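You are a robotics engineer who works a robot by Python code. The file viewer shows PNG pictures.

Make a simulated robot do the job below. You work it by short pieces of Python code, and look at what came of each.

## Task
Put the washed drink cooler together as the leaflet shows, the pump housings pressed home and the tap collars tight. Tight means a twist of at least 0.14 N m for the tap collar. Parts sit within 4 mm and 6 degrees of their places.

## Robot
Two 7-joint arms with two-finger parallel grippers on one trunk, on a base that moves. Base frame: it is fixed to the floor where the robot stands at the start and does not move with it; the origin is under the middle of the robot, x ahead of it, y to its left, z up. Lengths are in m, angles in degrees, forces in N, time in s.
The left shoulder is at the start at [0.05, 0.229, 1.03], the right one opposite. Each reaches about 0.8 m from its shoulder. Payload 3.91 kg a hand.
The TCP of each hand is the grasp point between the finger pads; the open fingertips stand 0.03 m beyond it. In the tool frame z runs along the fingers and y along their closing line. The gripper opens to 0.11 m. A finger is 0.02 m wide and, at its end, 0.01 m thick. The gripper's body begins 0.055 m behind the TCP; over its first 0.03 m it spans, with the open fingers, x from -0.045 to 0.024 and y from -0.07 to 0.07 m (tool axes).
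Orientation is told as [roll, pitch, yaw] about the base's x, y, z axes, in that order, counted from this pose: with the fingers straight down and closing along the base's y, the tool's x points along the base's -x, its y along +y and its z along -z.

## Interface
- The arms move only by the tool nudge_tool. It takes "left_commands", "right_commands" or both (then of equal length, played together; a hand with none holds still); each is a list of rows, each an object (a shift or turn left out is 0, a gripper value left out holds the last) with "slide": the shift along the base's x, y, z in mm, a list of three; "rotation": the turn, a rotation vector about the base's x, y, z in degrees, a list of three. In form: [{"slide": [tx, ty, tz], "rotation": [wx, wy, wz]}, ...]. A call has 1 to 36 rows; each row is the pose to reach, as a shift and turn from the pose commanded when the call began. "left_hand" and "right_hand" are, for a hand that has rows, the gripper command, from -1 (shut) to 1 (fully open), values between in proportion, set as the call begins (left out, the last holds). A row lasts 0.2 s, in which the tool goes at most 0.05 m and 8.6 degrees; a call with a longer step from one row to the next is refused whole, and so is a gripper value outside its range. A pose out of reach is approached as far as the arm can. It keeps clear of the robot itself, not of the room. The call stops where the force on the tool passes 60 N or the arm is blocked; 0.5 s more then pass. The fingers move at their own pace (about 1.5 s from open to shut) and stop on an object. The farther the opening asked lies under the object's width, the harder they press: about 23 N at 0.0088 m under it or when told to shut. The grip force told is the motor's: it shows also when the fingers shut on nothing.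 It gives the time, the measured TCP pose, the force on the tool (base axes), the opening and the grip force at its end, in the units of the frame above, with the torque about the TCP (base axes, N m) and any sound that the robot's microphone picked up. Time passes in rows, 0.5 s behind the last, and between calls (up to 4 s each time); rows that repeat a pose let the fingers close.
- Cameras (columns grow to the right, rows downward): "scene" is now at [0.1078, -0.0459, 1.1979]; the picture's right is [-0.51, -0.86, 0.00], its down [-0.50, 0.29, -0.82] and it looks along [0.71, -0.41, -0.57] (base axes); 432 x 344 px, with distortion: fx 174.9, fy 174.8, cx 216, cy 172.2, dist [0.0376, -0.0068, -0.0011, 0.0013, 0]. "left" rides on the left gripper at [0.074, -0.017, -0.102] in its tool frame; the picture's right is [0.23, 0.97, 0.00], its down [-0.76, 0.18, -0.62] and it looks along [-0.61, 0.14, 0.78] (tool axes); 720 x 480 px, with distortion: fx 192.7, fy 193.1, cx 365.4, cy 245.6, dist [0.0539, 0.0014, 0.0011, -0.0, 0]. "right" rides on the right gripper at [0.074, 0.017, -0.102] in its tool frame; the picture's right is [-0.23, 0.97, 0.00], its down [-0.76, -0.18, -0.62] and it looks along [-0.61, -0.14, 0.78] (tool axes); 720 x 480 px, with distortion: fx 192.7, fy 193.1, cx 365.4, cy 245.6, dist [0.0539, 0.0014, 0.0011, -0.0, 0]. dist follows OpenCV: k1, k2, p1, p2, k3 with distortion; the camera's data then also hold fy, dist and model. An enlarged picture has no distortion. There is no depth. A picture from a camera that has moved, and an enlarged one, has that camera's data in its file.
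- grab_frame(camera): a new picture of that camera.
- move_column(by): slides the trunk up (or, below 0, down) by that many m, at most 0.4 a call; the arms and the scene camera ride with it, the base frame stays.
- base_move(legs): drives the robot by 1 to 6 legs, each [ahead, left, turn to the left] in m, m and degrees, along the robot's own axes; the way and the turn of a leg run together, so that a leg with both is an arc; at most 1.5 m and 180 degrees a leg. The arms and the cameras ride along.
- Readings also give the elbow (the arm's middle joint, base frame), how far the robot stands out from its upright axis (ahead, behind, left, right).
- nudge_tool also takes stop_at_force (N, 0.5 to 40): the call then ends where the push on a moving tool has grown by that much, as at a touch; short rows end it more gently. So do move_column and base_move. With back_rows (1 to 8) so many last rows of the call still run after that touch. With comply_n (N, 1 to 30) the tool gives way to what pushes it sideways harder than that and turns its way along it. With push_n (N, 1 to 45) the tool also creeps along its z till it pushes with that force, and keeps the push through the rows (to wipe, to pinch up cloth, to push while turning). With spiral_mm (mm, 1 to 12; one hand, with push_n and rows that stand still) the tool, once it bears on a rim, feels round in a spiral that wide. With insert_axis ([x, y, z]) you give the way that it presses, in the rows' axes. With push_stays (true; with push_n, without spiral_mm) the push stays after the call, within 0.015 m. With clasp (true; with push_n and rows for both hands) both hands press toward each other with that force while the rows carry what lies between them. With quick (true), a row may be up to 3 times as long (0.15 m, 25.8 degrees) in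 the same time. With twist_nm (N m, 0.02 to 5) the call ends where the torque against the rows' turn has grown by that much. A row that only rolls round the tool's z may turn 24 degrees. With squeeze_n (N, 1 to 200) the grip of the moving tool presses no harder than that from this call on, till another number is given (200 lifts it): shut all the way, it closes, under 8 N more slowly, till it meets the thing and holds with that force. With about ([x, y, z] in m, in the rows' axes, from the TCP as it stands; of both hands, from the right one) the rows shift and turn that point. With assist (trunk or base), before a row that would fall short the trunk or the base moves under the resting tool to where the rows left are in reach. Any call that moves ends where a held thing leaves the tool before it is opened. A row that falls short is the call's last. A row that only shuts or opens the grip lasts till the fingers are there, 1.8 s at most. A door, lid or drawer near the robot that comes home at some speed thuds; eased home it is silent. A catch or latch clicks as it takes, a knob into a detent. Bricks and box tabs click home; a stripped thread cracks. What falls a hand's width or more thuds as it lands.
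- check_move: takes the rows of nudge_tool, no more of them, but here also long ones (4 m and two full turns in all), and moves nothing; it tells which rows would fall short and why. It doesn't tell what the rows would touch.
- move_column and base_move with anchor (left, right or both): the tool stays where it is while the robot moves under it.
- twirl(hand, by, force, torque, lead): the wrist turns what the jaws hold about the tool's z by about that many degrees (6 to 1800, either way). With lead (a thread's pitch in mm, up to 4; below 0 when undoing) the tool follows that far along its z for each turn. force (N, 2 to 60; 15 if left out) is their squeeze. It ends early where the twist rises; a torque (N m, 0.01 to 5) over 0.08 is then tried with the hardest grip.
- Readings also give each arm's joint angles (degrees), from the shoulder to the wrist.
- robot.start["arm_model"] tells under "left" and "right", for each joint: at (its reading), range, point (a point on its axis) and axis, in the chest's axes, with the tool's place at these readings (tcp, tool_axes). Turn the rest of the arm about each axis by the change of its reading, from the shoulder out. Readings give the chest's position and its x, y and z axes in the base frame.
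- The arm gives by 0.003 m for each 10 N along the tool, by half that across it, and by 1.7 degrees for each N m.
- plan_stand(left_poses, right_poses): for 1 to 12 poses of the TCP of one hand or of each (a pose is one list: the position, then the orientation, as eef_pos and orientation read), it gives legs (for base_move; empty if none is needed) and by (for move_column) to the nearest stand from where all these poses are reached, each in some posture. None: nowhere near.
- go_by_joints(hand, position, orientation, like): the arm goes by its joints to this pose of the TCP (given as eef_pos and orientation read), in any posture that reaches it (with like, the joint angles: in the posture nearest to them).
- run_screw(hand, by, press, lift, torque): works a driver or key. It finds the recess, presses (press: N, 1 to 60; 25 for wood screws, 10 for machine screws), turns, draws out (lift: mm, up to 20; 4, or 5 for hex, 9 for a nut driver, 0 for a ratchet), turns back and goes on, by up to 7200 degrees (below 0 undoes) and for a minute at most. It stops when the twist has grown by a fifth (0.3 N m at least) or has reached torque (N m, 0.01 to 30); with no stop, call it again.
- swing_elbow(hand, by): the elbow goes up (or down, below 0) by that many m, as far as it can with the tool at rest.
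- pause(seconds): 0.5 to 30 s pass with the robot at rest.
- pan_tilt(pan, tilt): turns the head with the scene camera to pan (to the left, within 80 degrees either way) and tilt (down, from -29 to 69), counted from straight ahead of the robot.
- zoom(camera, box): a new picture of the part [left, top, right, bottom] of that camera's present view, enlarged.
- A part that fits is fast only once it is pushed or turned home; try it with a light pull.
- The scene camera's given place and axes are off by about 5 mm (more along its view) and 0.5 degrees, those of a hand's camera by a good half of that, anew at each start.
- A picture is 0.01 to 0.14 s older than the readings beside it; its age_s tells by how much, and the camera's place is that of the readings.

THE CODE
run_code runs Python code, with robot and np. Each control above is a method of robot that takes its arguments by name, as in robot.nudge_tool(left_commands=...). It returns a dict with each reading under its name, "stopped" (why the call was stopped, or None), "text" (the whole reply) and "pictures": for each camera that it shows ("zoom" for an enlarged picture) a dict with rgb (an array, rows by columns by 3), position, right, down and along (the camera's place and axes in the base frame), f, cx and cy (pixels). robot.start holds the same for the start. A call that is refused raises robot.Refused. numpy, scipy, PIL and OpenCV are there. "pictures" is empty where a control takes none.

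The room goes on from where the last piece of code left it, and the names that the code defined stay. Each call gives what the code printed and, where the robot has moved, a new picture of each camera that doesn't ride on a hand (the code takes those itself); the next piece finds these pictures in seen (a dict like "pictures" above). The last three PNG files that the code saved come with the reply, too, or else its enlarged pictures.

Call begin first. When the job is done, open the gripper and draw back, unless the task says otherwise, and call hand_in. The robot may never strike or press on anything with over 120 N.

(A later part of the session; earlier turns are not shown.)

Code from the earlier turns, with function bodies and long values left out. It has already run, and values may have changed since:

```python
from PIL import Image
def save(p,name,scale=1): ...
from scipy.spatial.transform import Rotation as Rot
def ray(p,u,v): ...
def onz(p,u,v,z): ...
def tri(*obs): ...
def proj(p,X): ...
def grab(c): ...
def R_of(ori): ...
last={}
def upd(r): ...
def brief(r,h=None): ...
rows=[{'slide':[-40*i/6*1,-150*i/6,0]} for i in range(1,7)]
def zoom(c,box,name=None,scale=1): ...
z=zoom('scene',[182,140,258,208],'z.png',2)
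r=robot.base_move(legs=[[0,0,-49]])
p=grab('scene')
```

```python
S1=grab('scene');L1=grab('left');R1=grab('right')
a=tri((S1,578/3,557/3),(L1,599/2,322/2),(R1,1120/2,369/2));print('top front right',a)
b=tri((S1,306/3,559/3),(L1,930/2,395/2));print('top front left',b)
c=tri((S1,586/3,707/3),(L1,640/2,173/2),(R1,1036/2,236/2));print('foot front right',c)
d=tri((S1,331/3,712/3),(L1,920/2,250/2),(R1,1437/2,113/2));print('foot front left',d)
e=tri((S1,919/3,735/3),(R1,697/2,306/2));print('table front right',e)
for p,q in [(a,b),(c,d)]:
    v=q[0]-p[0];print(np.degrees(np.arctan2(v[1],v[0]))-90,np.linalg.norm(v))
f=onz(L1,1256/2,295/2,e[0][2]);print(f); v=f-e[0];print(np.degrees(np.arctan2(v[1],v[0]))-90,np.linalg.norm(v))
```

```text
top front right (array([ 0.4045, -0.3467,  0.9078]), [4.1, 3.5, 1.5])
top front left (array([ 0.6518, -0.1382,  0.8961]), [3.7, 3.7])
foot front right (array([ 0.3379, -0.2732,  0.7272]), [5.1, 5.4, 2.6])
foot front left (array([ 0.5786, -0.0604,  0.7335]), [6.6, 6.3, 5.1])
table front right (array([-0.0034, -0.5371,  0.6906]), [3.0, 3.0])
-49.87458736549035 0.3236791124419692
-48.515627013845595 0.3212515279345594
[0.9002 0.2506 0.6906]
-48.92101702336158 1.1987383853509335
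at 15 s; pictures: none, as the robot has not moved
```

```python
TH=-49.0
RT=Rot.from_euler('z',TH,degrees=True).as_matrix()   # T -> base
def toT(p): return RT.T@np.array(p,float)
def toB(p): return RT@np.array(p,float)
def camT(p):
    q=dict(p)
    for k in ['position','right','down','along']: q[k]=toT(p[k])
    return q
def state():
    r=robot.grab_frame(camera='scene'); upd(r); return r
def pose(h,r=None):
    r=r or last
    return toT(r[h+'_eef_pos']), RT.T@R_of(r[h+'_orientation'])
def rpyT(R): return Rot.from_matrix(R@np.diag([-1.,1,-1])).as_euler('xyz',degrees=True)
def G(c):
    r=robot.grab_frame(camera=c); upd(r); p=camT(r['pictures'][c]); p['cam']=c
    if c!='scene': p['tcp']=pose(c,r)
    return p
def Z(c,box,name=None,scale=2):
    r=robot.zoom(camera=c,box=[int(round(b)) for b in box]); upd(r); p=camT(r['pictures']['zoom']); p['cam']=c
    if c!='scene': p['tcp']=pose(c,r)
    if name: save(p,name,scale)
    return p
def rep(r,h=None):
    upd(r)
    for hh in ([h] if h else ['left','right']):
        p,R=pose(hh,r)
        print(hh,'T',p,'rpy',np.round(rpyT(R),1),'F',np.round(toT(r[hh+'_contact_force']),1),'M',np.round(toT(r[hh+'_moment']),2),'w',r[hh+'_gripper_width'],'g',r[hh+'_grip_force'])
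    if r['stopped']: print('STOPPED',r['stopped'])
    extra=[l for l in r['text'].split('\n') if l and not any(l.startswith(s) for s in ['t:','left_','right_','trunk travel','robot x','stands out','chest','head pan'])]
    if extra: print('  ',' | '.join(extra))
def mkrows(p0,R0,way,step=0.04,astep=7.5):
    rows=[];pa,Ra=p0,R0
    for pb,Rb in way:
        pb=np.array(pb,float); Rb=Ra if Rb is None else Rb
        w=Rot.from_matrix(Rb@Ra.T).as_rotvec()
        n=int(max(1,np.ceil(np.linalg.norm(pb-pa)/step),np.ceil(np.degrees(np.linalg.norm(w))/astep)))
        for i in range(1,n+1):
            p=pa+(pb-pa)*i/n; R=Rot.from_rotvec(w*i/n).as_matrix()@Ra
            rows.append({'slide':(toB(p-p0)*1000).round(2).tolist(),'rotation':toB(Rot.from_matrix(R@R0.T).as_rotvec(degrees=True)).round(3).tolist()})
        pa,Ra=pb,Rb
    return rows
def chk(h,way):
    p0,R0=pose(h)
    rows=mkrows(p0,R0,way,step=0.1,astep=20)
    r=robot.check_move(**{h+'_commands':rows}); 
    return r['text']
print(toT(a[0]),toT(b[0]),toT(c[0]),toT(d[0]),toT(e[0]),toT(f))
r=robot.base_move(legs=[[0.0,0.24,0.5]]); rep(r); print(r['robot x, y, heading'],toT(r['chest position']))
print(chk('left',[((0.6,0.55,1.15),R_of([0,-60,0]))]))
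```

```text
[0.527  0.0778 0.9078] [0.532  0.4013 0.8961] [0.4279 0.0758 0.7272] [0.4252 0.397  0.7335] [ 0.4031 -0.3549  0.6906] [0.4014 0.8438 0.6906]
left T [0.4846 0.4245 1.1599] rpy [ 0.   0.  -0.2] F [-0.  -0.4 -0.2] M [-0.01 -0.01  0.  ] w 0.1103 g 0.0
right T [ 0.3549 -0.046   1.2102] rpy [ 0.   0.1 -0.3] F [-0.3 -0.3 -0.4] M [0.02 0.04 0.03] w 0.11 g 0.0
[0.1788, 0.1582, -49.0] [0.0017 0.2409 1.2292]
every row is in reach
at 17 s; pictures: scene
```

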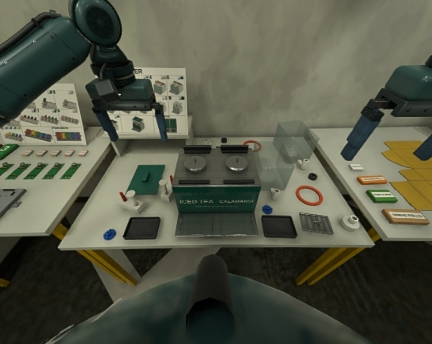

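```python
S1T=camT(S1); S2=G('scene')
print(tri((S1T,417/3,404/3),(S2,187.5,137)))
print(tri((S1T,163/3,404/3),(S2,110,137)))
z=Z('scene',[90,55,210,165],'z.png')
```

```text
(array([0.8818, 0.3835, 0.8806]), [5.7, 5.7])
(array([0.8141, 0.7284, 0.9232]), [4.9, 4.9])
at 17 s; pictures: z.png
```

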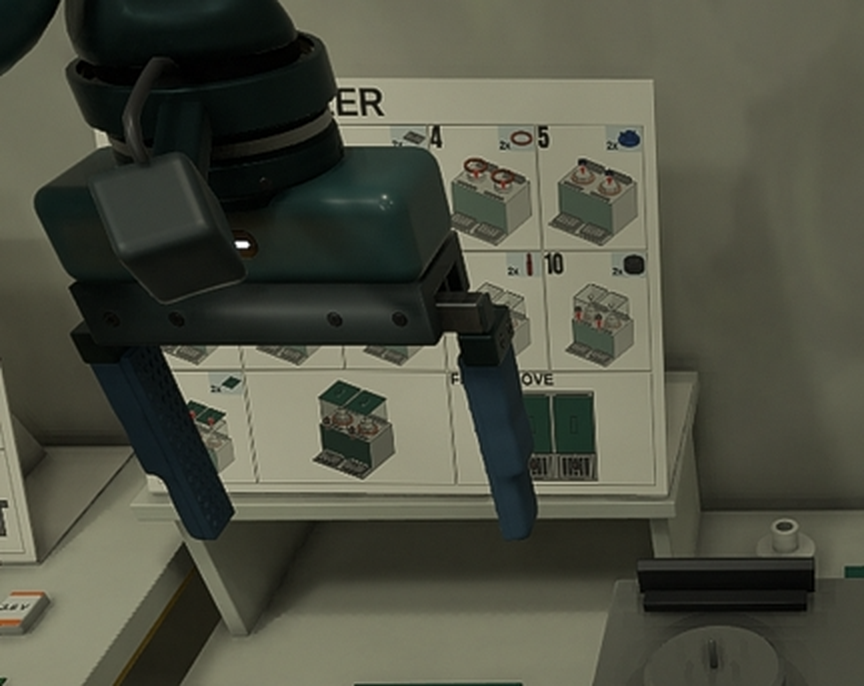

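```python
def mv(h,way,step=0.04,astep=7.5,grip=None,hold=0,quiet=False,**kw):
    if isinstance(way,tuple): way=[way]
    state()
    p0,R0=pose(h)
    rows=mkrows(p0,R0,way,step,astep)
    rows+= [rows[-1]]*hold
    if len(rows)>36: raise Exception('too many rows %d'%len(rows))
    a={h+'_commands':rows}
    if grip is not None: a[h+'_hand']=grip
    r=robot.nudge_tool(**a,**kw)
    upd(r)
    if not quiet or r['stopped']: rep(r,h)
    return r
def rot180(name):
    Image.open(name).rotate(180).save(name)
r=mv('left',((0.65,0.6,1.18),R_of([0,-62,0])))
p=G('left');save(p,'left.png',2);rot180('left.png')
```

```text
left T [0.6503 0.6022 1.1779] rpy [  0.  -61.9   0. ] F [ 0.7 -0.4 -0.6] M [-0.01 -0.01 -0.03] w 0.1103 g 0.1
   left joints allow a turn about the tool's z of: [240.0, -230.0]
Traceback (most recent call last):
  File "code10", line 18, in <module>
    p=G('left');save(p,'left.png',2);rot180('left.png')
  File "code8", line 18, in G
    if c!='scene': p['tcp']=pose(c,r)
                            ~~~~^^^^^
  File "code8", line 14, in pose
    return toT(r[h+'_eef_pos']), RT.T@R_of(r[h+'_orientation'])
               ~^^^^^^^^^^^^^^
KeyError: 'left_eef_pos'
at 20 s; pictures: scene
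```

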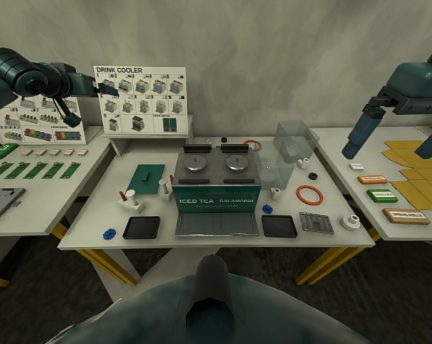

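```python
def state():
    r=robot.pause(seconds=0.5); upd(r); return r
def G(c):
    r=robot.grab_frame(camera=c); p=camT(r['pictures'][c]); p['cam']=c
    if c!='scene': p['tcp']=pose(c)
    return p
def Z(c,box,name=None,scale=2):
    r=robot.zoom(camera=c,box=[int(round(b)) for b in box]); p=camT(r['pictures']['zoom']); p['cam']=c
    if c!='scene': p['tcp']=pose(c)
    if name: save(p,name,scale)
    return p
def mv(h,way,step=0.04,astep=7.5,grip=None,hold=0,quiet=False,**kw):
    if isinstance(way,tuple): way=[way]
    p0,R0=pose(h)
    rows=mkrows(p0,R0,way,step,astep)
    rows+= [rows[-1]]*hold
    if len(rows)>36: raise Exception('too many rows %d'%len(rows))
    a={h+'_commands':rows}
    if grip is not None: a[h+'_hand']=grip
    r=robot.nudge_tool(**a,**kw)
    upd(r)
    if not quiet or r['stopped']: rep(r,h)
    return r
p=G('left');save(p,'left.png',2);rot180('left.png')
print(p['position'], p['tcp'][1].T@(p['position']-p['tcp'][0]))
```

```text
[0.5241 0.5847 1.1629] [ 0.0727 -0.0175 -0.1043]
at 20 s; pictures: left.png
```

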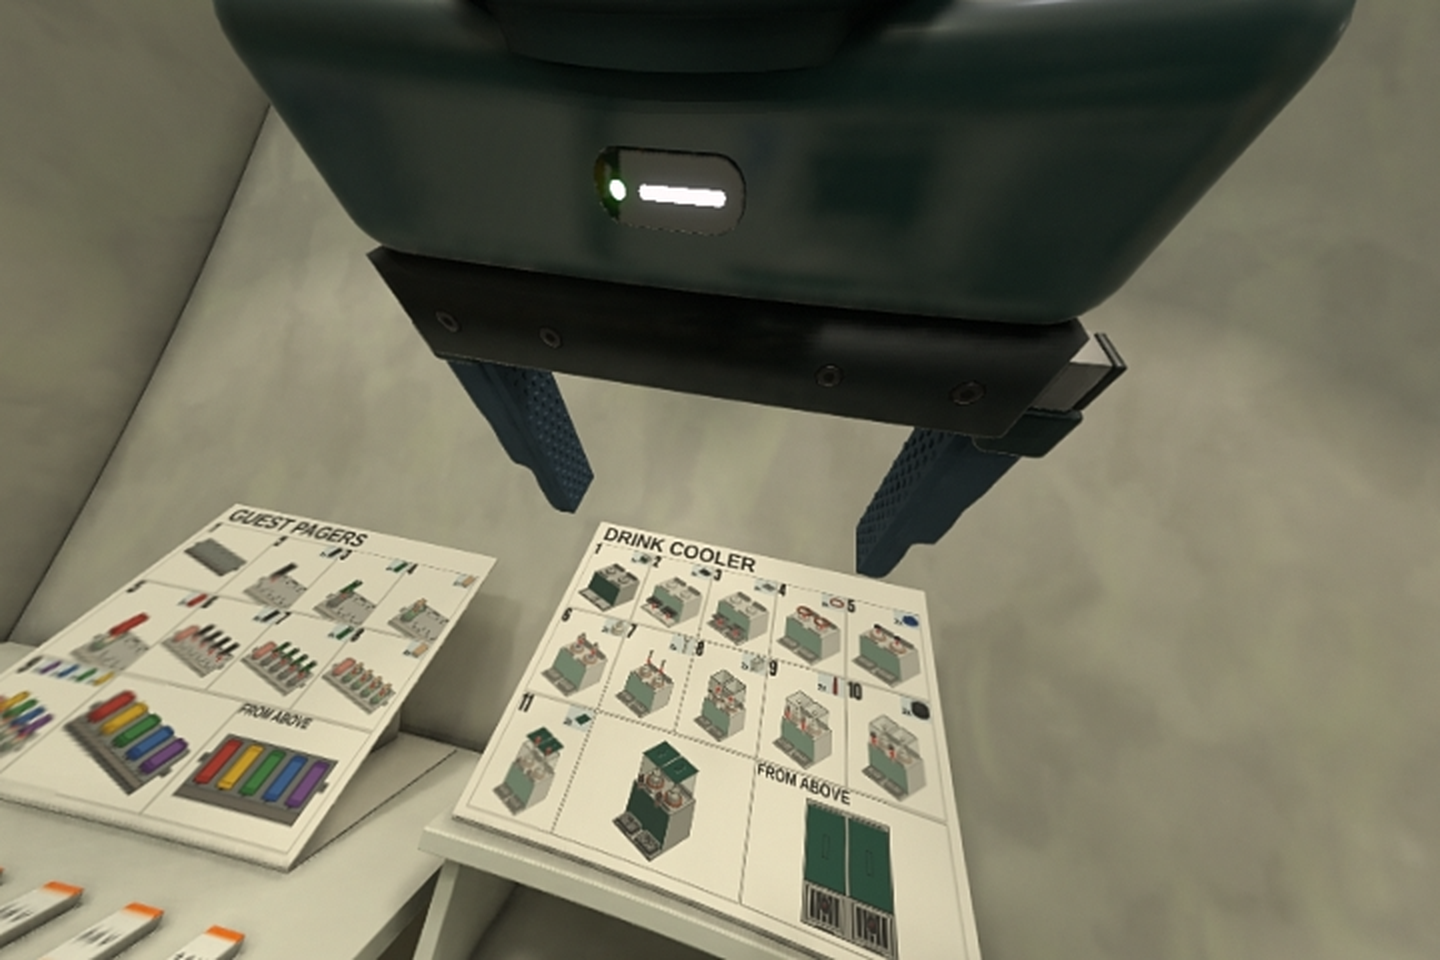

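```python
def Zr(c,x0,y0,x1,y1,name,scale=2):
    # box given in the doubled, 180-rotated picture
    p=Z(c,[720-x1/2,480-y1/2,720-x0/2,480-y0/2],name,scale); rot180(name); return p
p=Zr('left',530,530,770,700,'z1.png');print(p['rgb'].shape,p['f'])
p=Zr('left',710,560,950,720,'z2.png')
p=Zr('left',670,650,950,830,'z3.png')
```

```text
(482, 720, 3) 1118.6
at 20 s; pictures: z1.png, z2.png, z3.png
```

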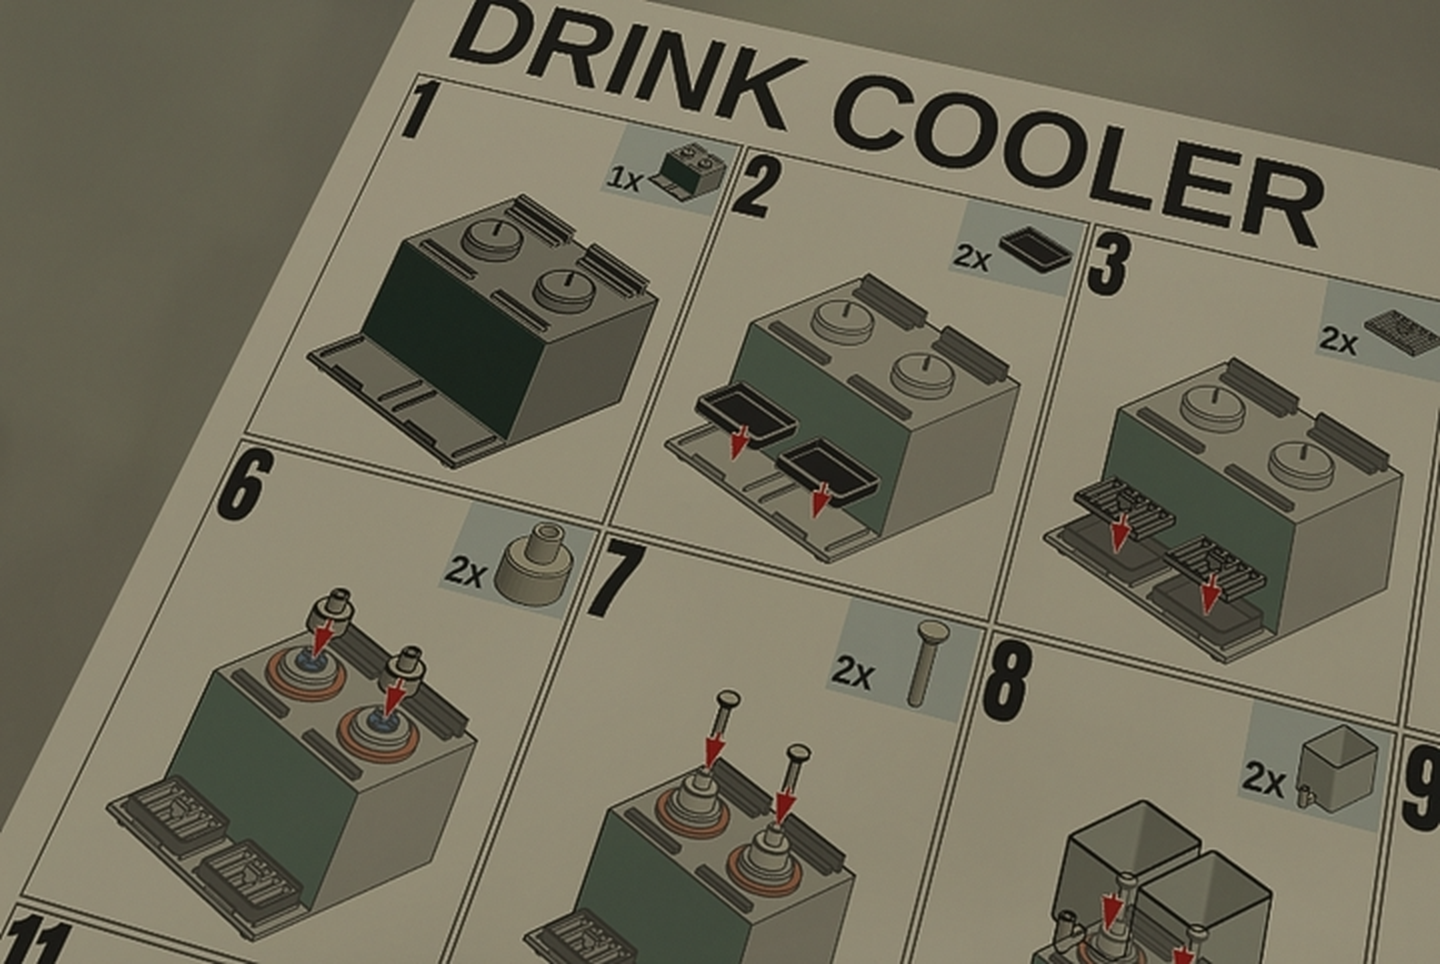

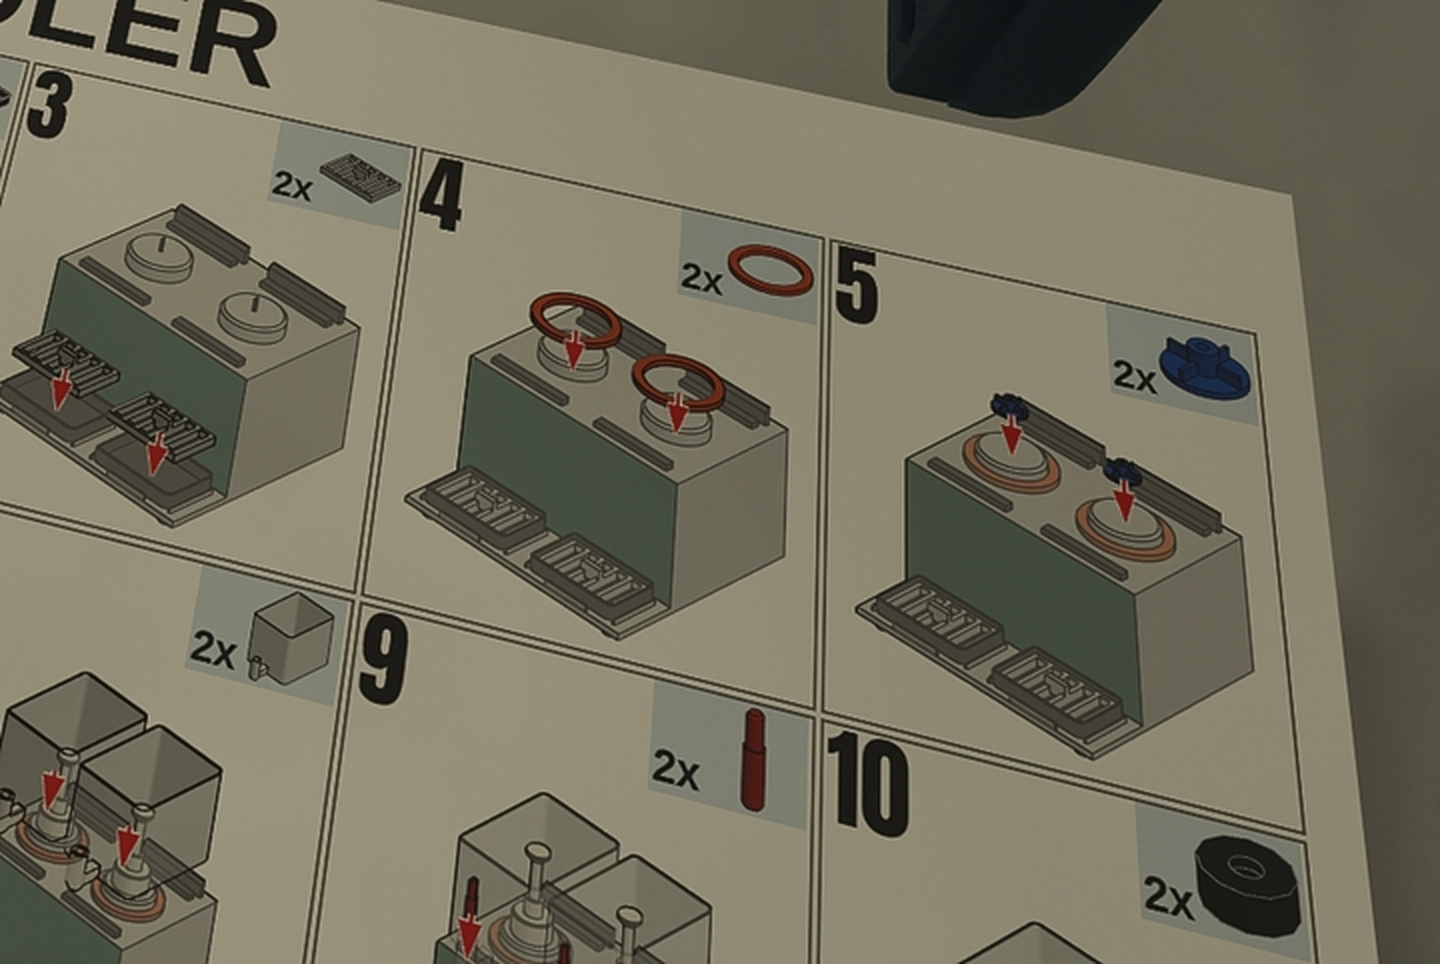

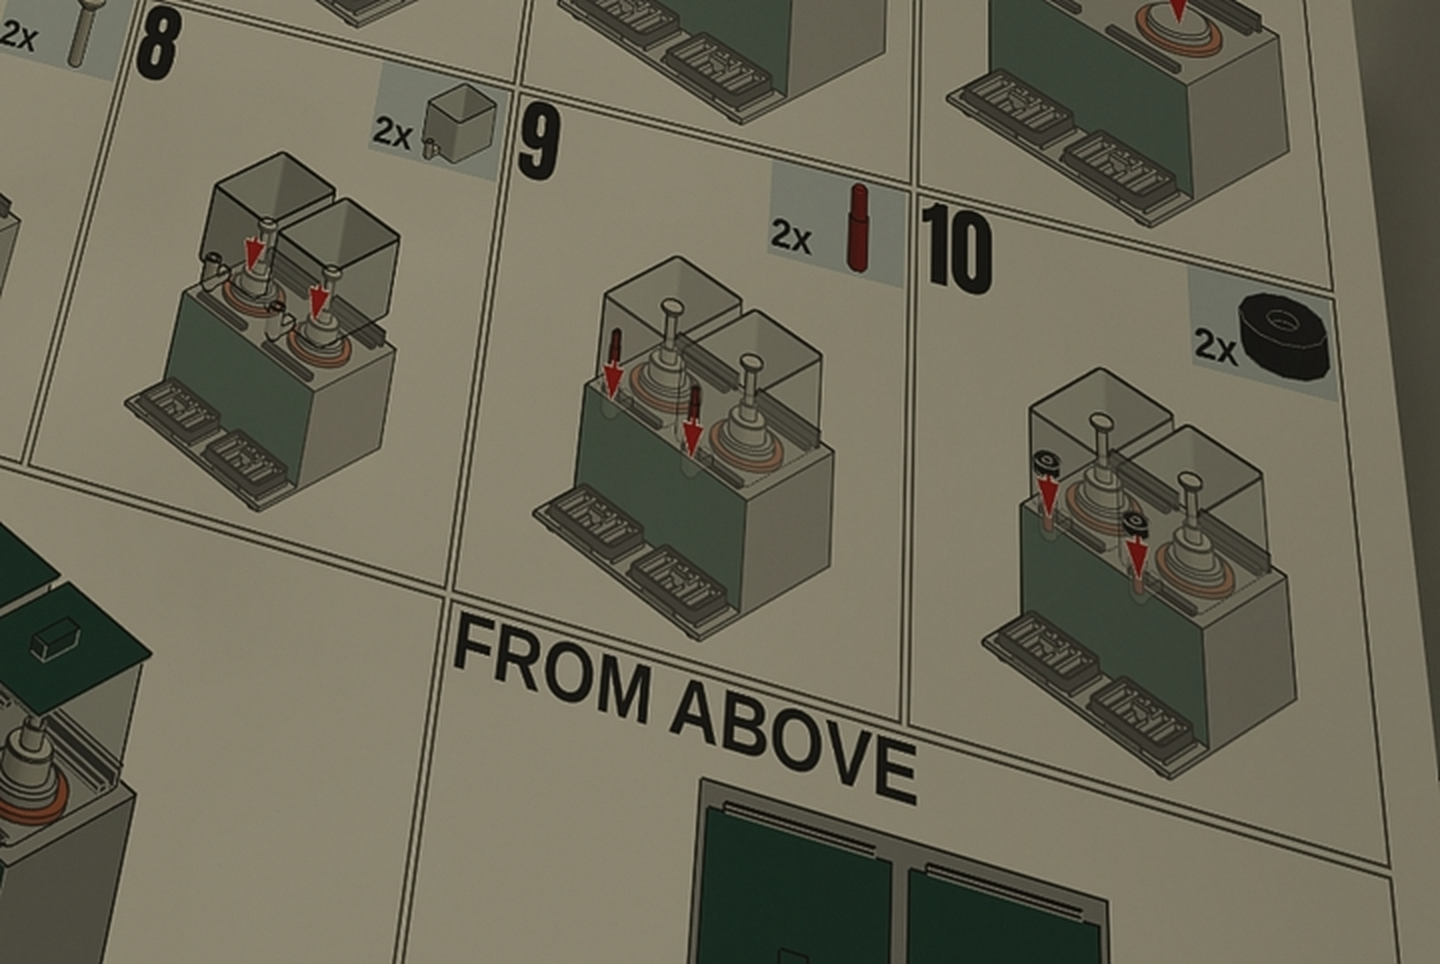

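```python
p=Zr('left',480,690,740,870,'z1.png')
p=Zr('left',720,770,980,960,'z2.png')
p=Zr('left',530,620,770,770,'z3.png')
```

```text
at 20 s; pictures: z1.png, z2.png, z3.png
```

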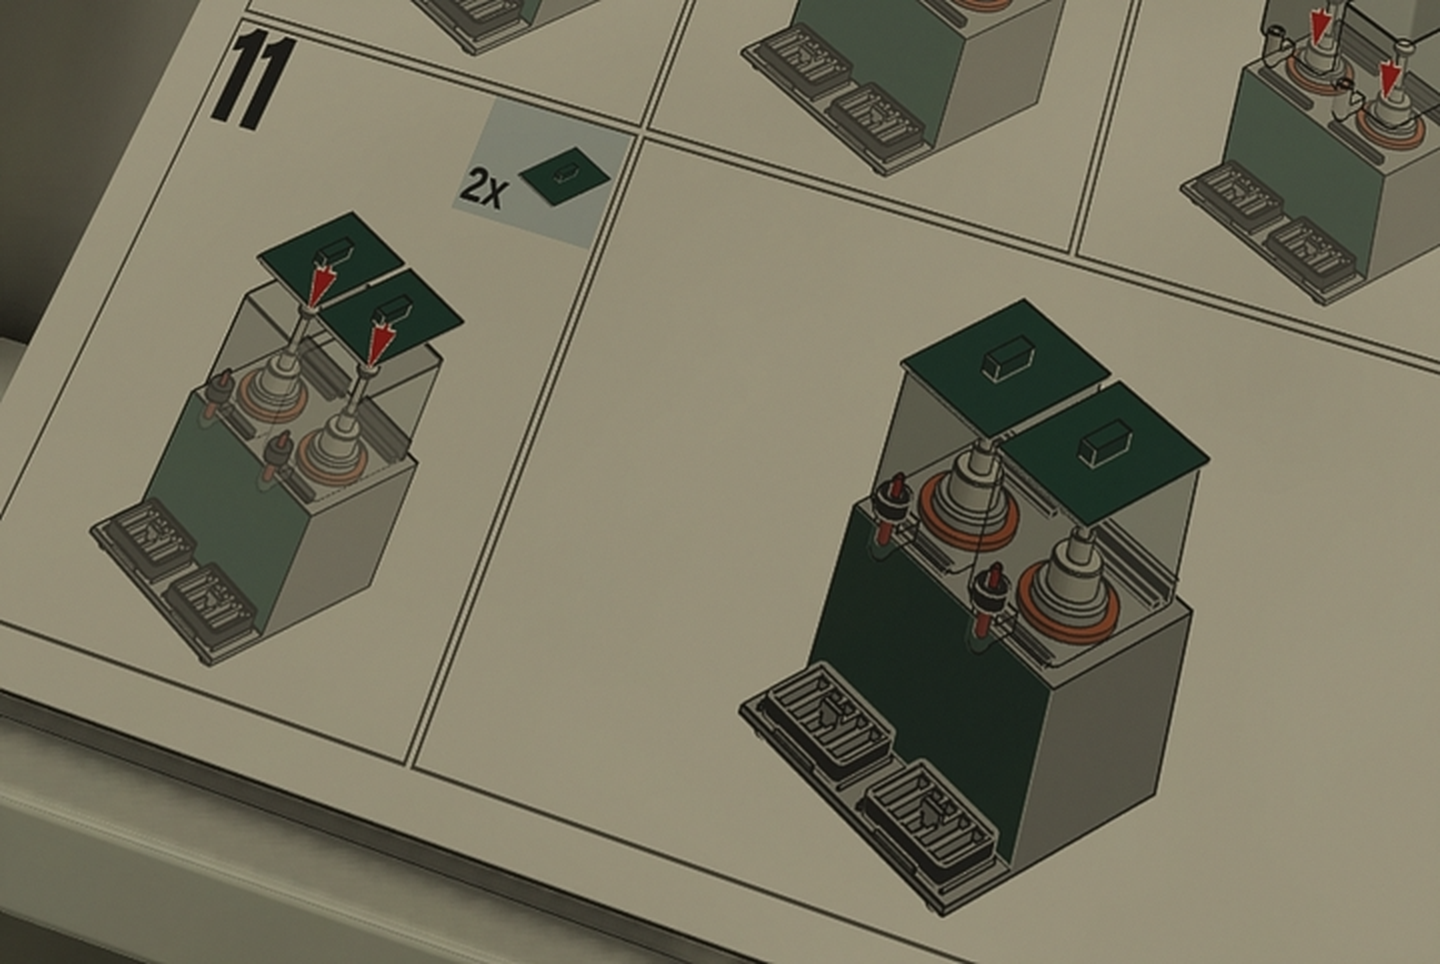

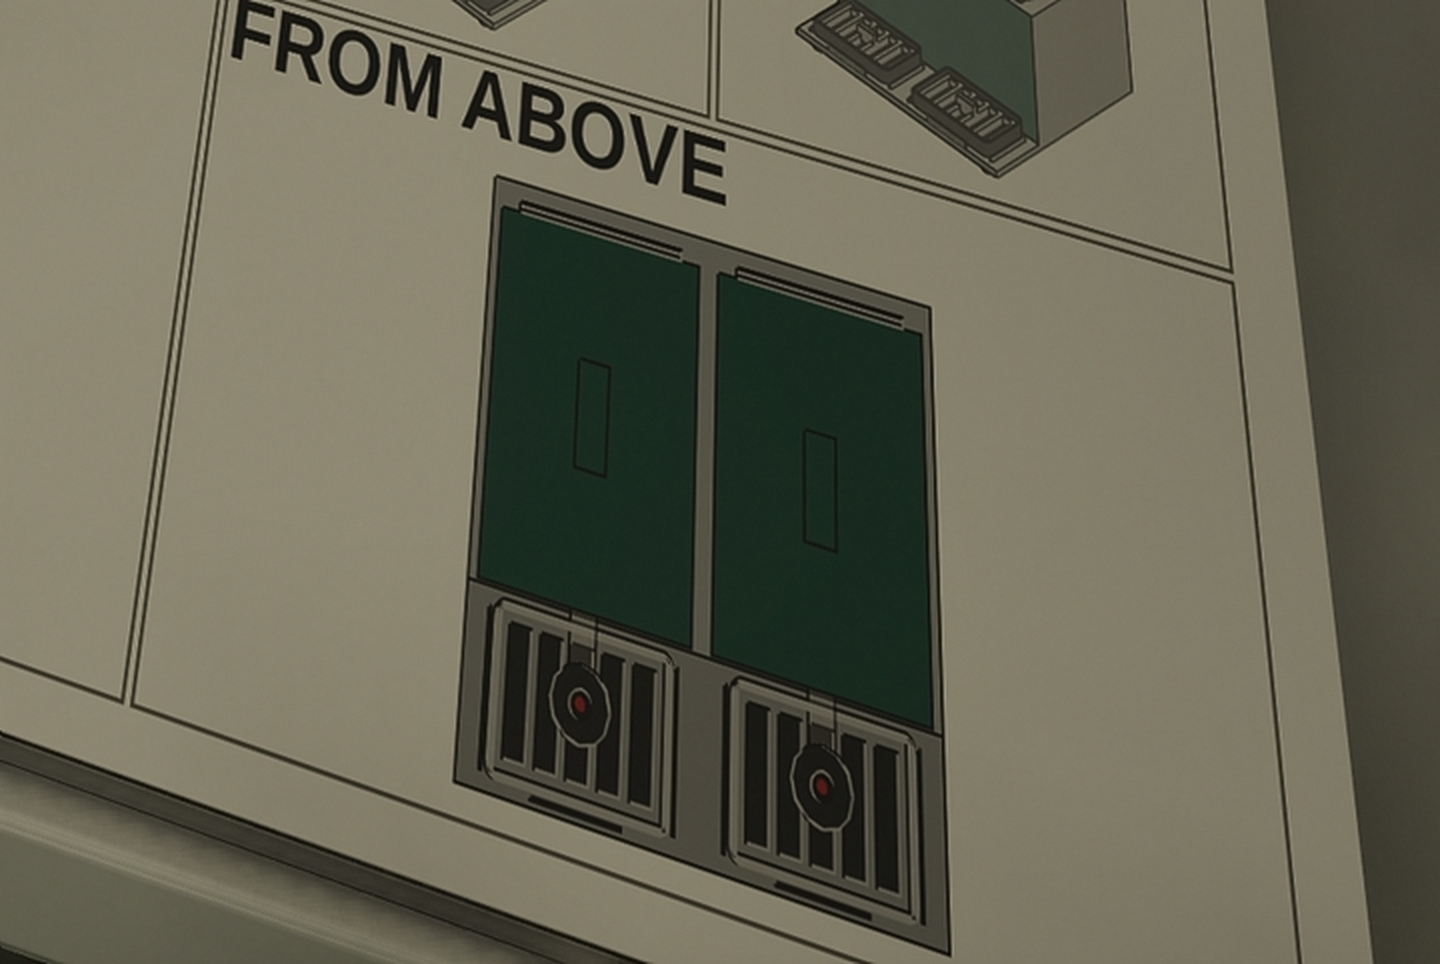

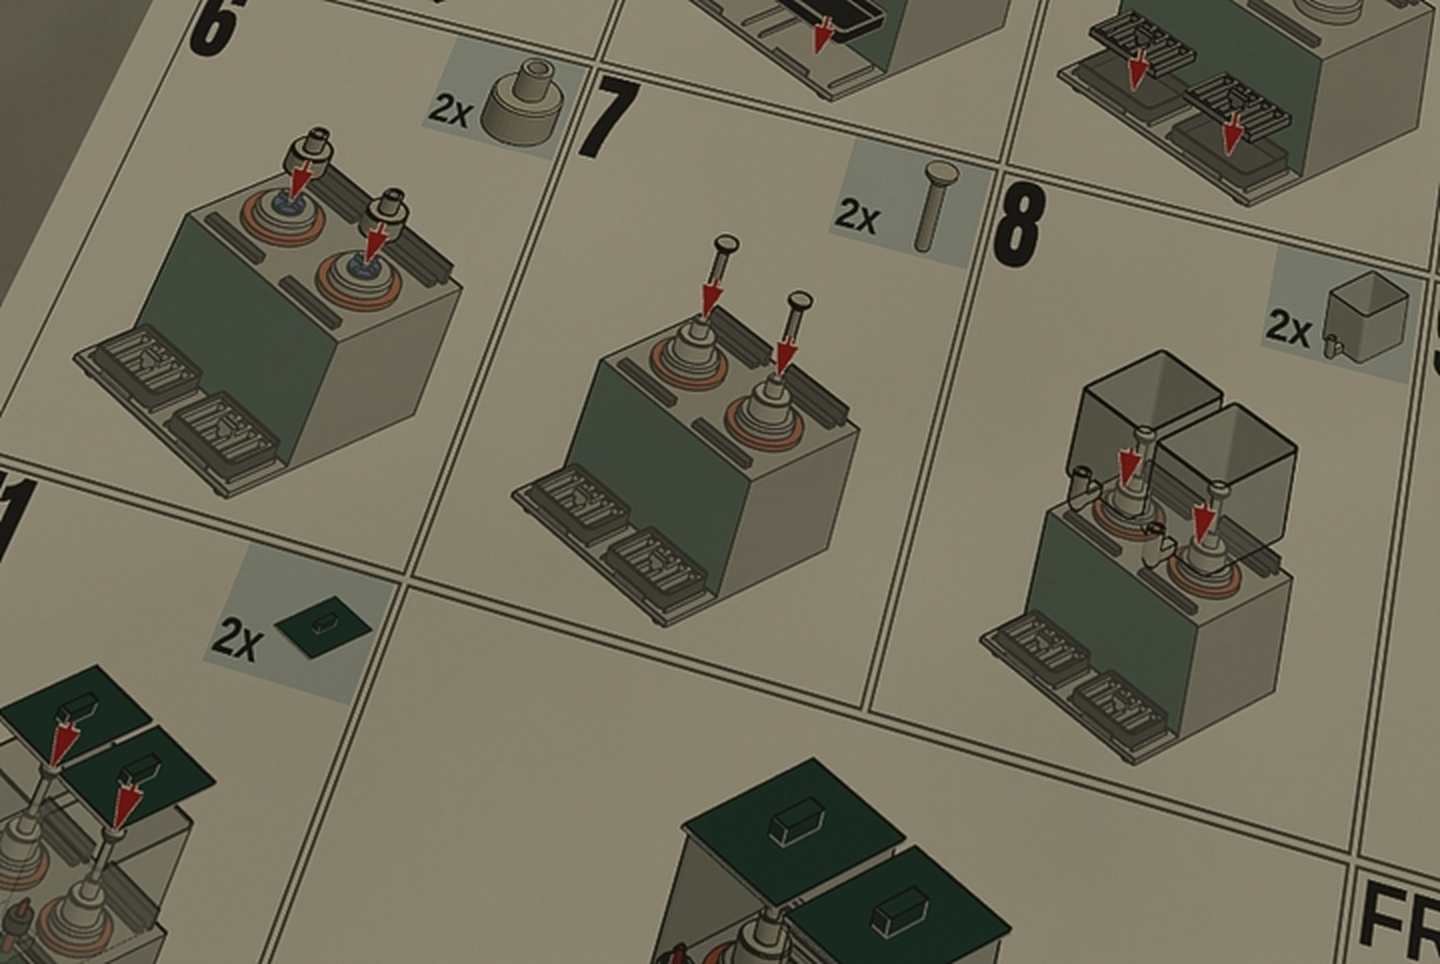

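```python
S2=G('scene')
for n,(u,v) in dict(backedge=(240,137),collar=(223,140.5),housing=(200,146),gasket=(253,146),fl=(58,249),fr=(374,246)).items(): print(n,onz(S2,u,v,0.70))
z=Z('scene',[95,150,195,245],'z1.png',3)
z=Z('scene',[170,115,270,200],'z2.png',3)
z=Z('scene',[250,115,380,250],'z3.png',3)
```

```text
backedge [1.1378 0.073  0.7   ]
collar [1.097  0.1909 0.7   ]
housing [1.0361 0.3414 0.7   ]
gasket [ 1.0344 -0.0005  0.7   ]
fl [0.3891 0.8324 0.7   ]
fr [ 0.3979 -0.3564  0.7   ]
at 20 s; pictures: z1.png, z2.png, z3.png
```

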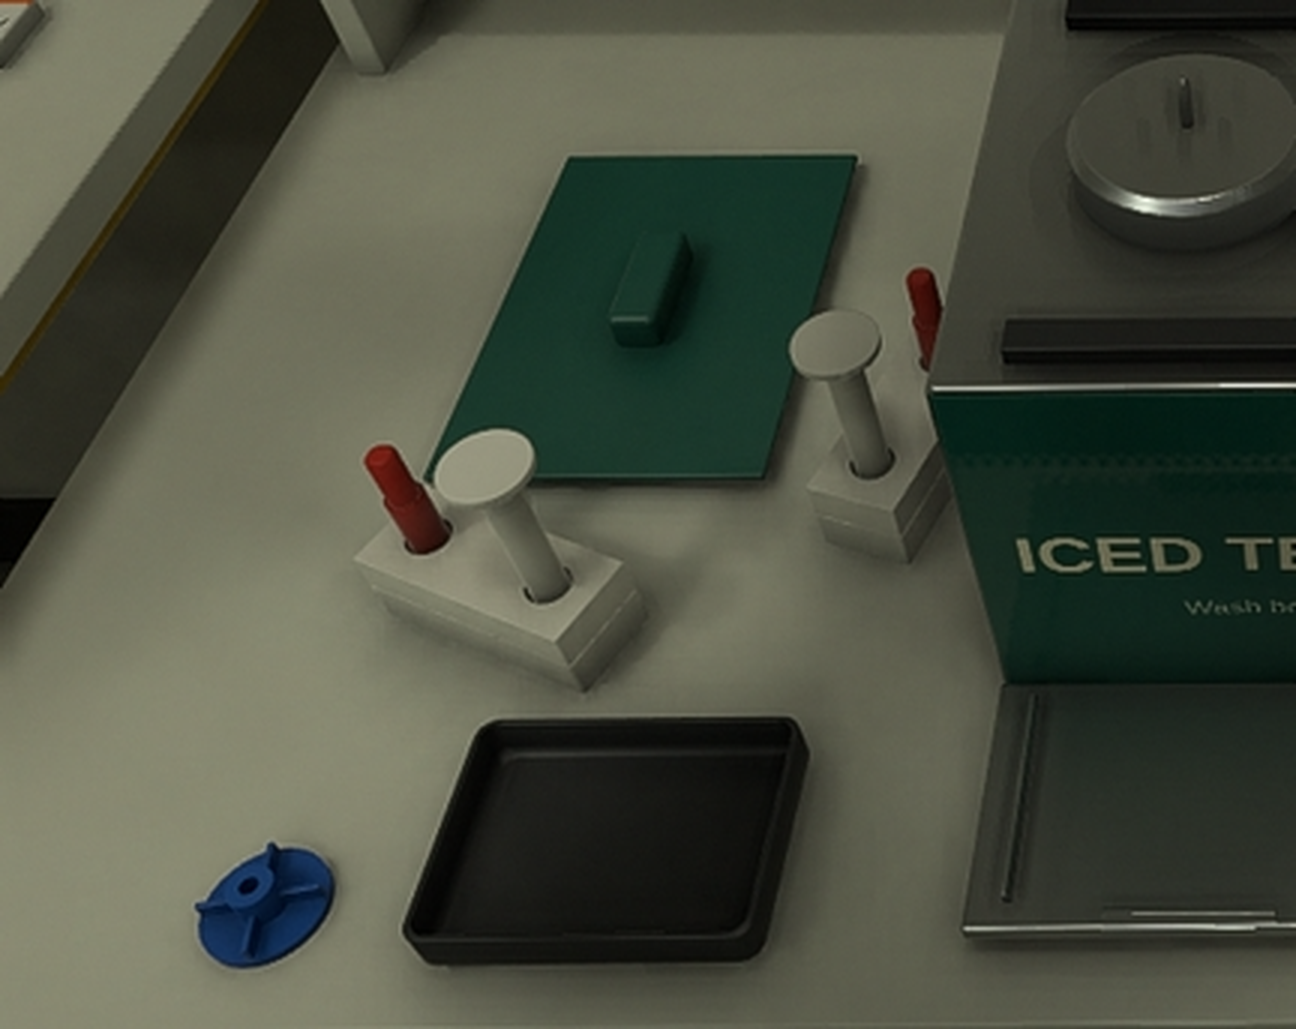

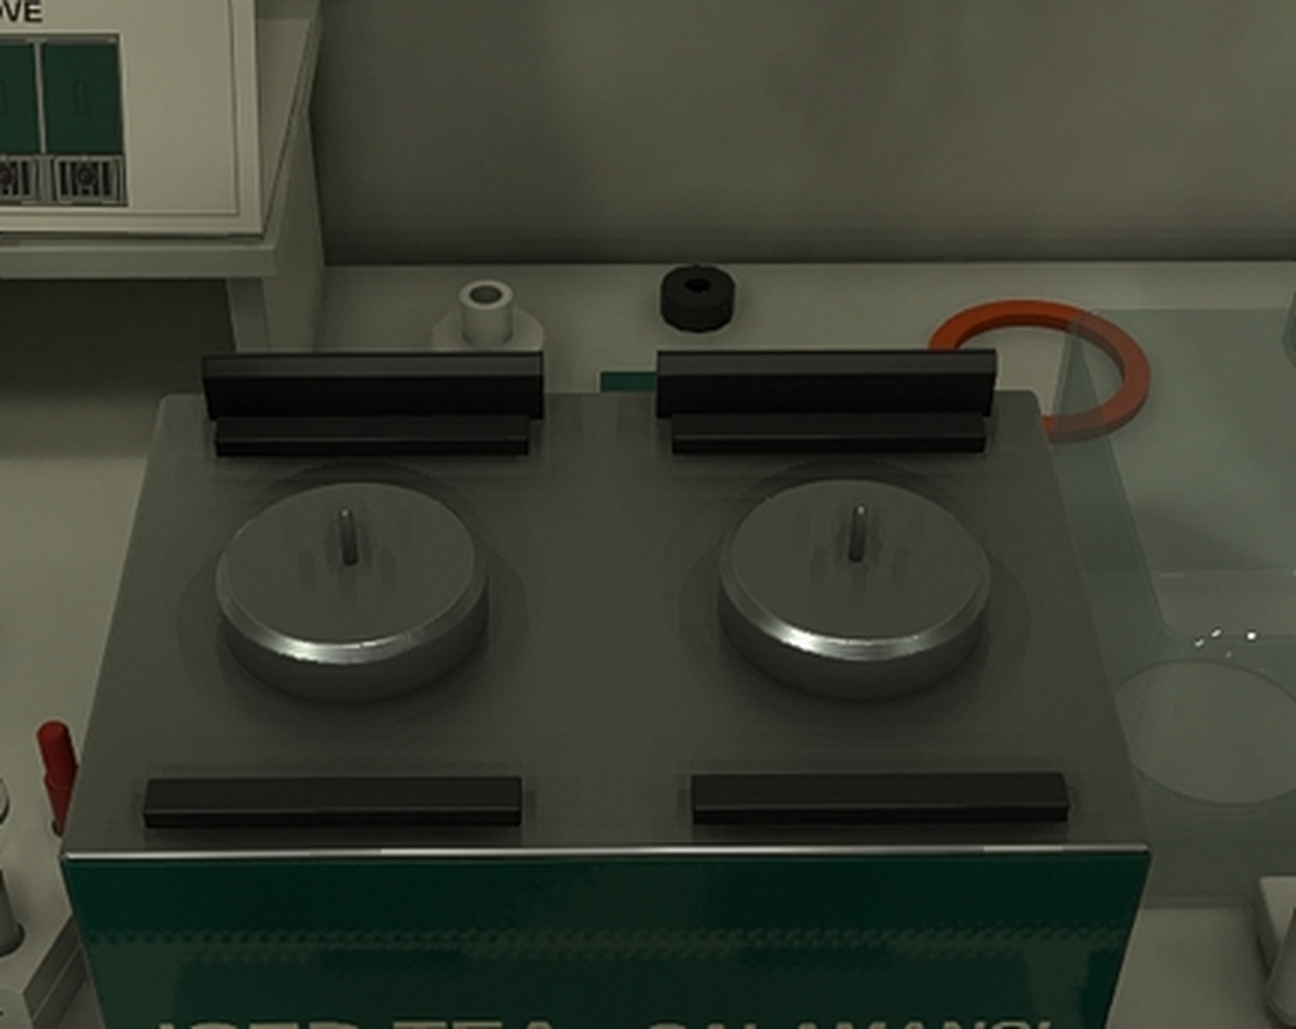

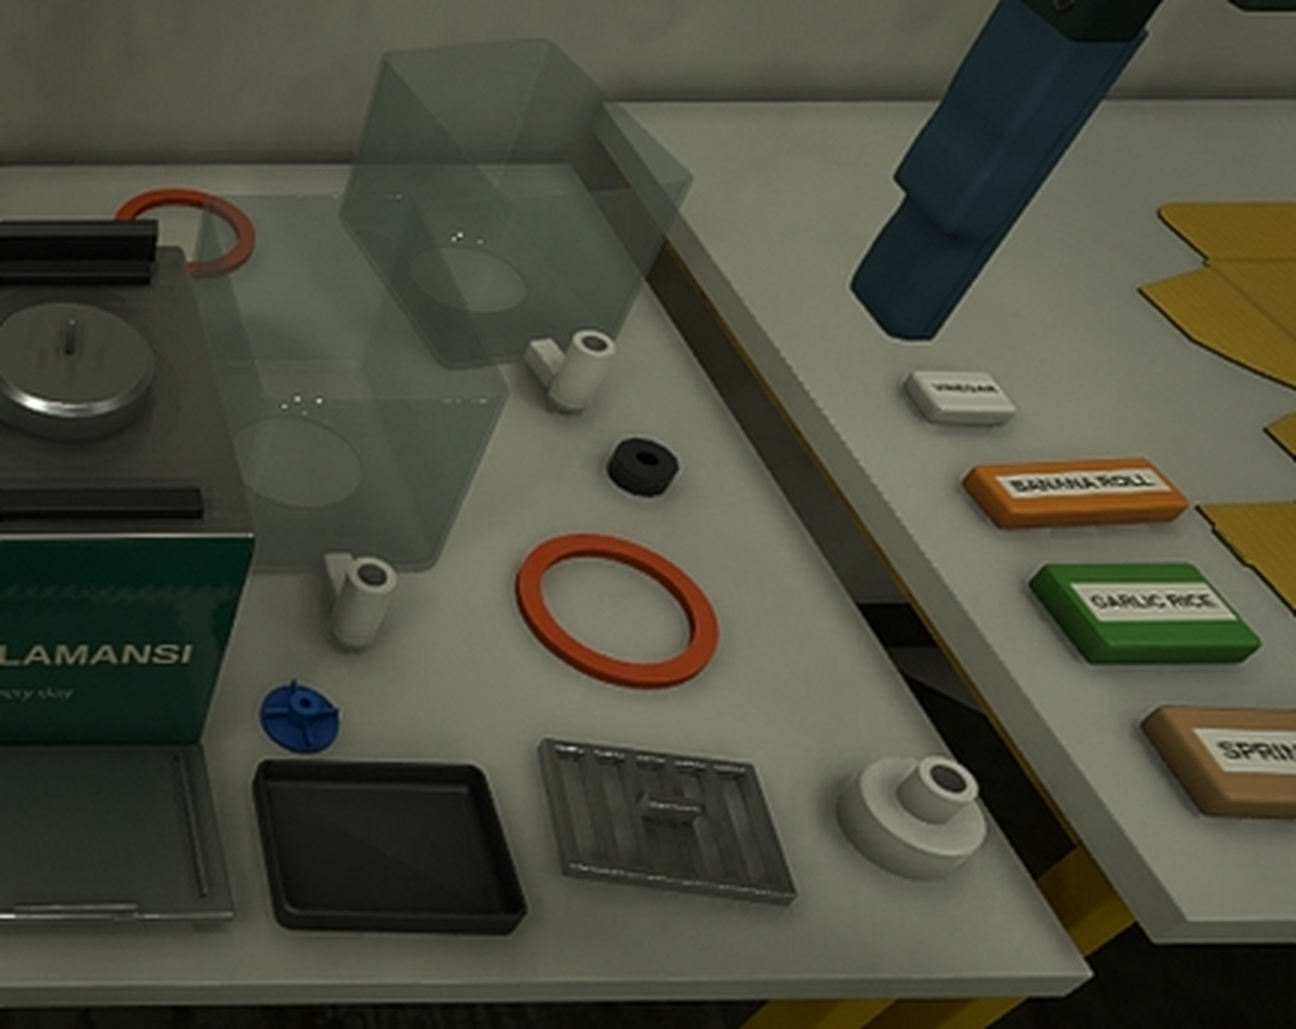

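```python
way=[((0.22,-0.2,1.1),R_of([0,0,60])),((0.2,-0.25,1.0),R_of([0,-20,90]))]
print(chk('right',way))
r=mv('right',way)
p=G('right');save(p,'right.png',2);rot180('right.png'); Rb=p
print(r['stands out'])
```

```text
right hand would fall short: row 3, 4, 5, 6 (row 3: joint 7 at its end (1 is at the shoulder); short by 0.046 m and 12.0 degrees; another posture of the arm reaches the last pose; with assist the robot looks for a place from which the rows are in reach)
right T [ 0.2788 -0.1297  1.1492] rpy [-0.1  0.  33.4] F [-0.3 -0.2 -0.1] M [ 0.01  0.02 -0.02] w 0.11 g 0.0
   right hand out of reach, approached as far as the arm can: row 6 (row 6: joint 7 at its end (1 is at the shoulder); short by 0.026 m and 7.0 degrees) | right joints allow a turn about the tool's z of: [340.0, 0.0]
[0.678, 0.295, 0.557, 0.602]
at 21 s; pictures: scene, right.png
```

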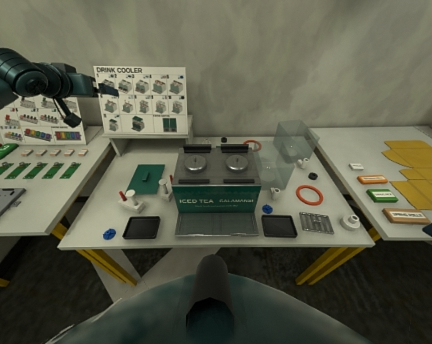

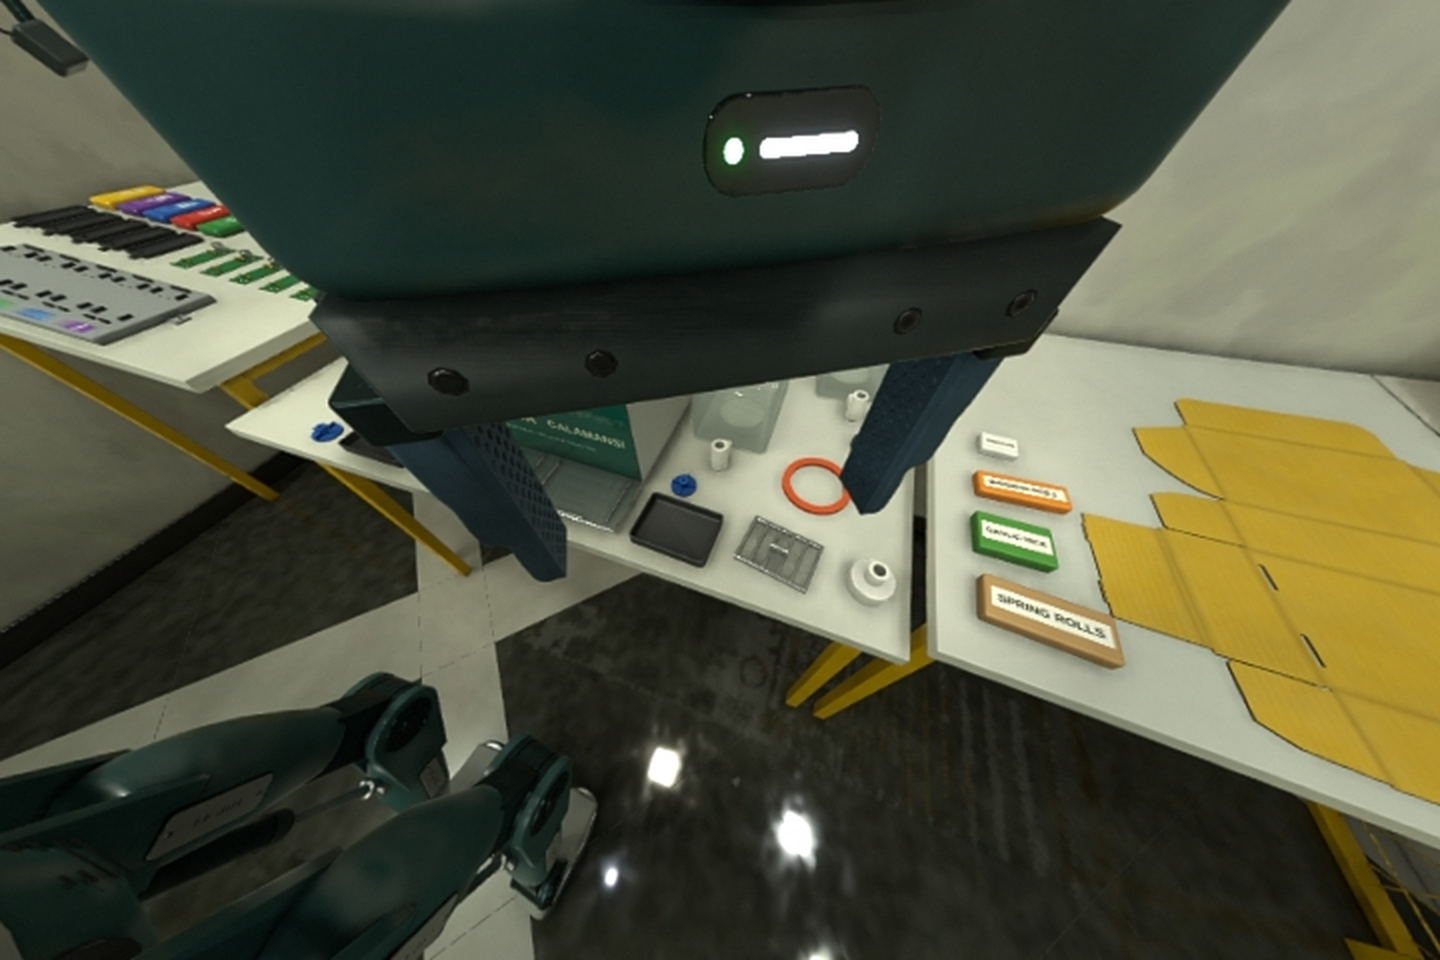

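```python
AM=robot.start['arm_model']
def fk(h,q,full=False):
    m=AM[h]; R=np.eye(3); t=np.zeros(3); pts=[];axs=[]
    for i in range(7):
        a=np.array(m['axis'][i]);a/=np.linalg.norm(a); p=np.array(m['point'][i])
        pts.append(R@p+t); axs.append(R@a)
        Ri=Rot.from_rotvec(a*np.radians(q[i]-m['at'][i])).as_matrix()
        t=R@(p-Ri@p)+t; R=R@Ri
    P=R@np.array(m['tcp'])+t; RR=R@np.array(m['tool_axes']).T
    return (P,RR,np.array(pts),np.array(axs)) if full else (P,RR)
def chest():
    return toT(last['chest position']), RT.T@np.array(last['chest axes']).T
for h in ['left','right']:
    cp,cR=chest(); P,RR=fk(h,last[h+'_joint angles']); print(cp+cR@P,rpyT(cR@RR),pose(h)[0],last[h+'_joint angles'])
print(last['chest axes'])
def oriB(R): return Rot.from_matrix(RT@R@np.diag([-1.,1,-1])).as_euler('xyz',degrees=True).tolist()
for pit in [0,-30,-45,-60]:
    ps=[toB((1.07,0.19,0.735)).tolist()+oriB(R_of([0,pit,0]))]
    for h in ['left','right']:
        try:
            r=robot.plan_stand(**{h+'_poses':ps}); print(pit,h,{k:v for k,v in r.items() if k not in('pictures',)})
        except Exception as e: print(e)
```

```text
[0.6493 0.603  1.179 ] [  0.0756 -61.892   -0.0003] [0.6501 0.602  1.1775] [78.2, 60.6, -66.1, 92.3, 49.9, -51.0, 38.8]
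[ 0.2774 -0.1292  1.1495] [-0.0301  0.0322 33.317 ] [ 0.2788 -0.1297  1.1492] [104.4, 92.7, -78.1, 130.7, -72.7, 110.1, -172.5]
[[0.6536, -0.7568, -0.0002], [0.7568, 0.6536, -0.0001], [0.0002, -0.0001, 1.0]]
0 left {'stopped': None, 'text': 'legs: None\nby: None', 'legs': None, 'by': None}
0 right {'stopped': None, 'text': 'legs: None\nby: None', 'legs': None, 'by': None}
-30 left {'stopped': None, 'text': 'legs: [[0.225, 0.0, 0.0], [0.0, 0.0, -90.0]]\nby: -0.4', 'legs': [[0.225, 0.0, 0.0], [0.0, 0.0, -90.0]], 'by': -0.4}
-30 right {'stopped': None, 'text': 'legs: [[0.225, -0.075, 0.0], [0.0, 0.0, 90.0]]\nby: -0.4', 'legs': [[0.225, -0.075, 0.0], [0.0, 0.0, 90.0]], 'by': -0.4}
-45 left {'stopped': None, 'text': 'legs: [[0.225, 0.0, 0.0], [0.0, 0.0, -90.0]]\nby: -0.4', 'legs': [[0.225, 0.0, 0.0], [0.0, 0.0, -90.0]], 'by': -0.4}
-45 right {'stopped': None, 'text': 'legs: [[0.225, -0.075, 0.0], [0.0, 0.0, 90.0]]\nby: -0.4', 'legs': [[0.225, -0.075, 0.0], [0.0, 0.0, 90.0]], 'by': -0.4}
-60 left {'stopped': None, 'text': 'legs: [[0.225, 0.0, 0.0], [0.0, 0.0, -90.0]]\nby: -0.4', 'legs': [[0.225, 0.0, 0.0], [0.0, 0.0, -90.0]], 'by': -0.4}
-60 right {'stopped': None, 'text': 'legs: [[0.225, 0.0, 0.0], [0.0, 0.0, 90.0]]\nby: -0.4', 'legs': [[0.225, 0.0, 0.0], [0.0, 0.0, 90.0]], 'by': -0.4}
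at 21 s; pictures: scene
```

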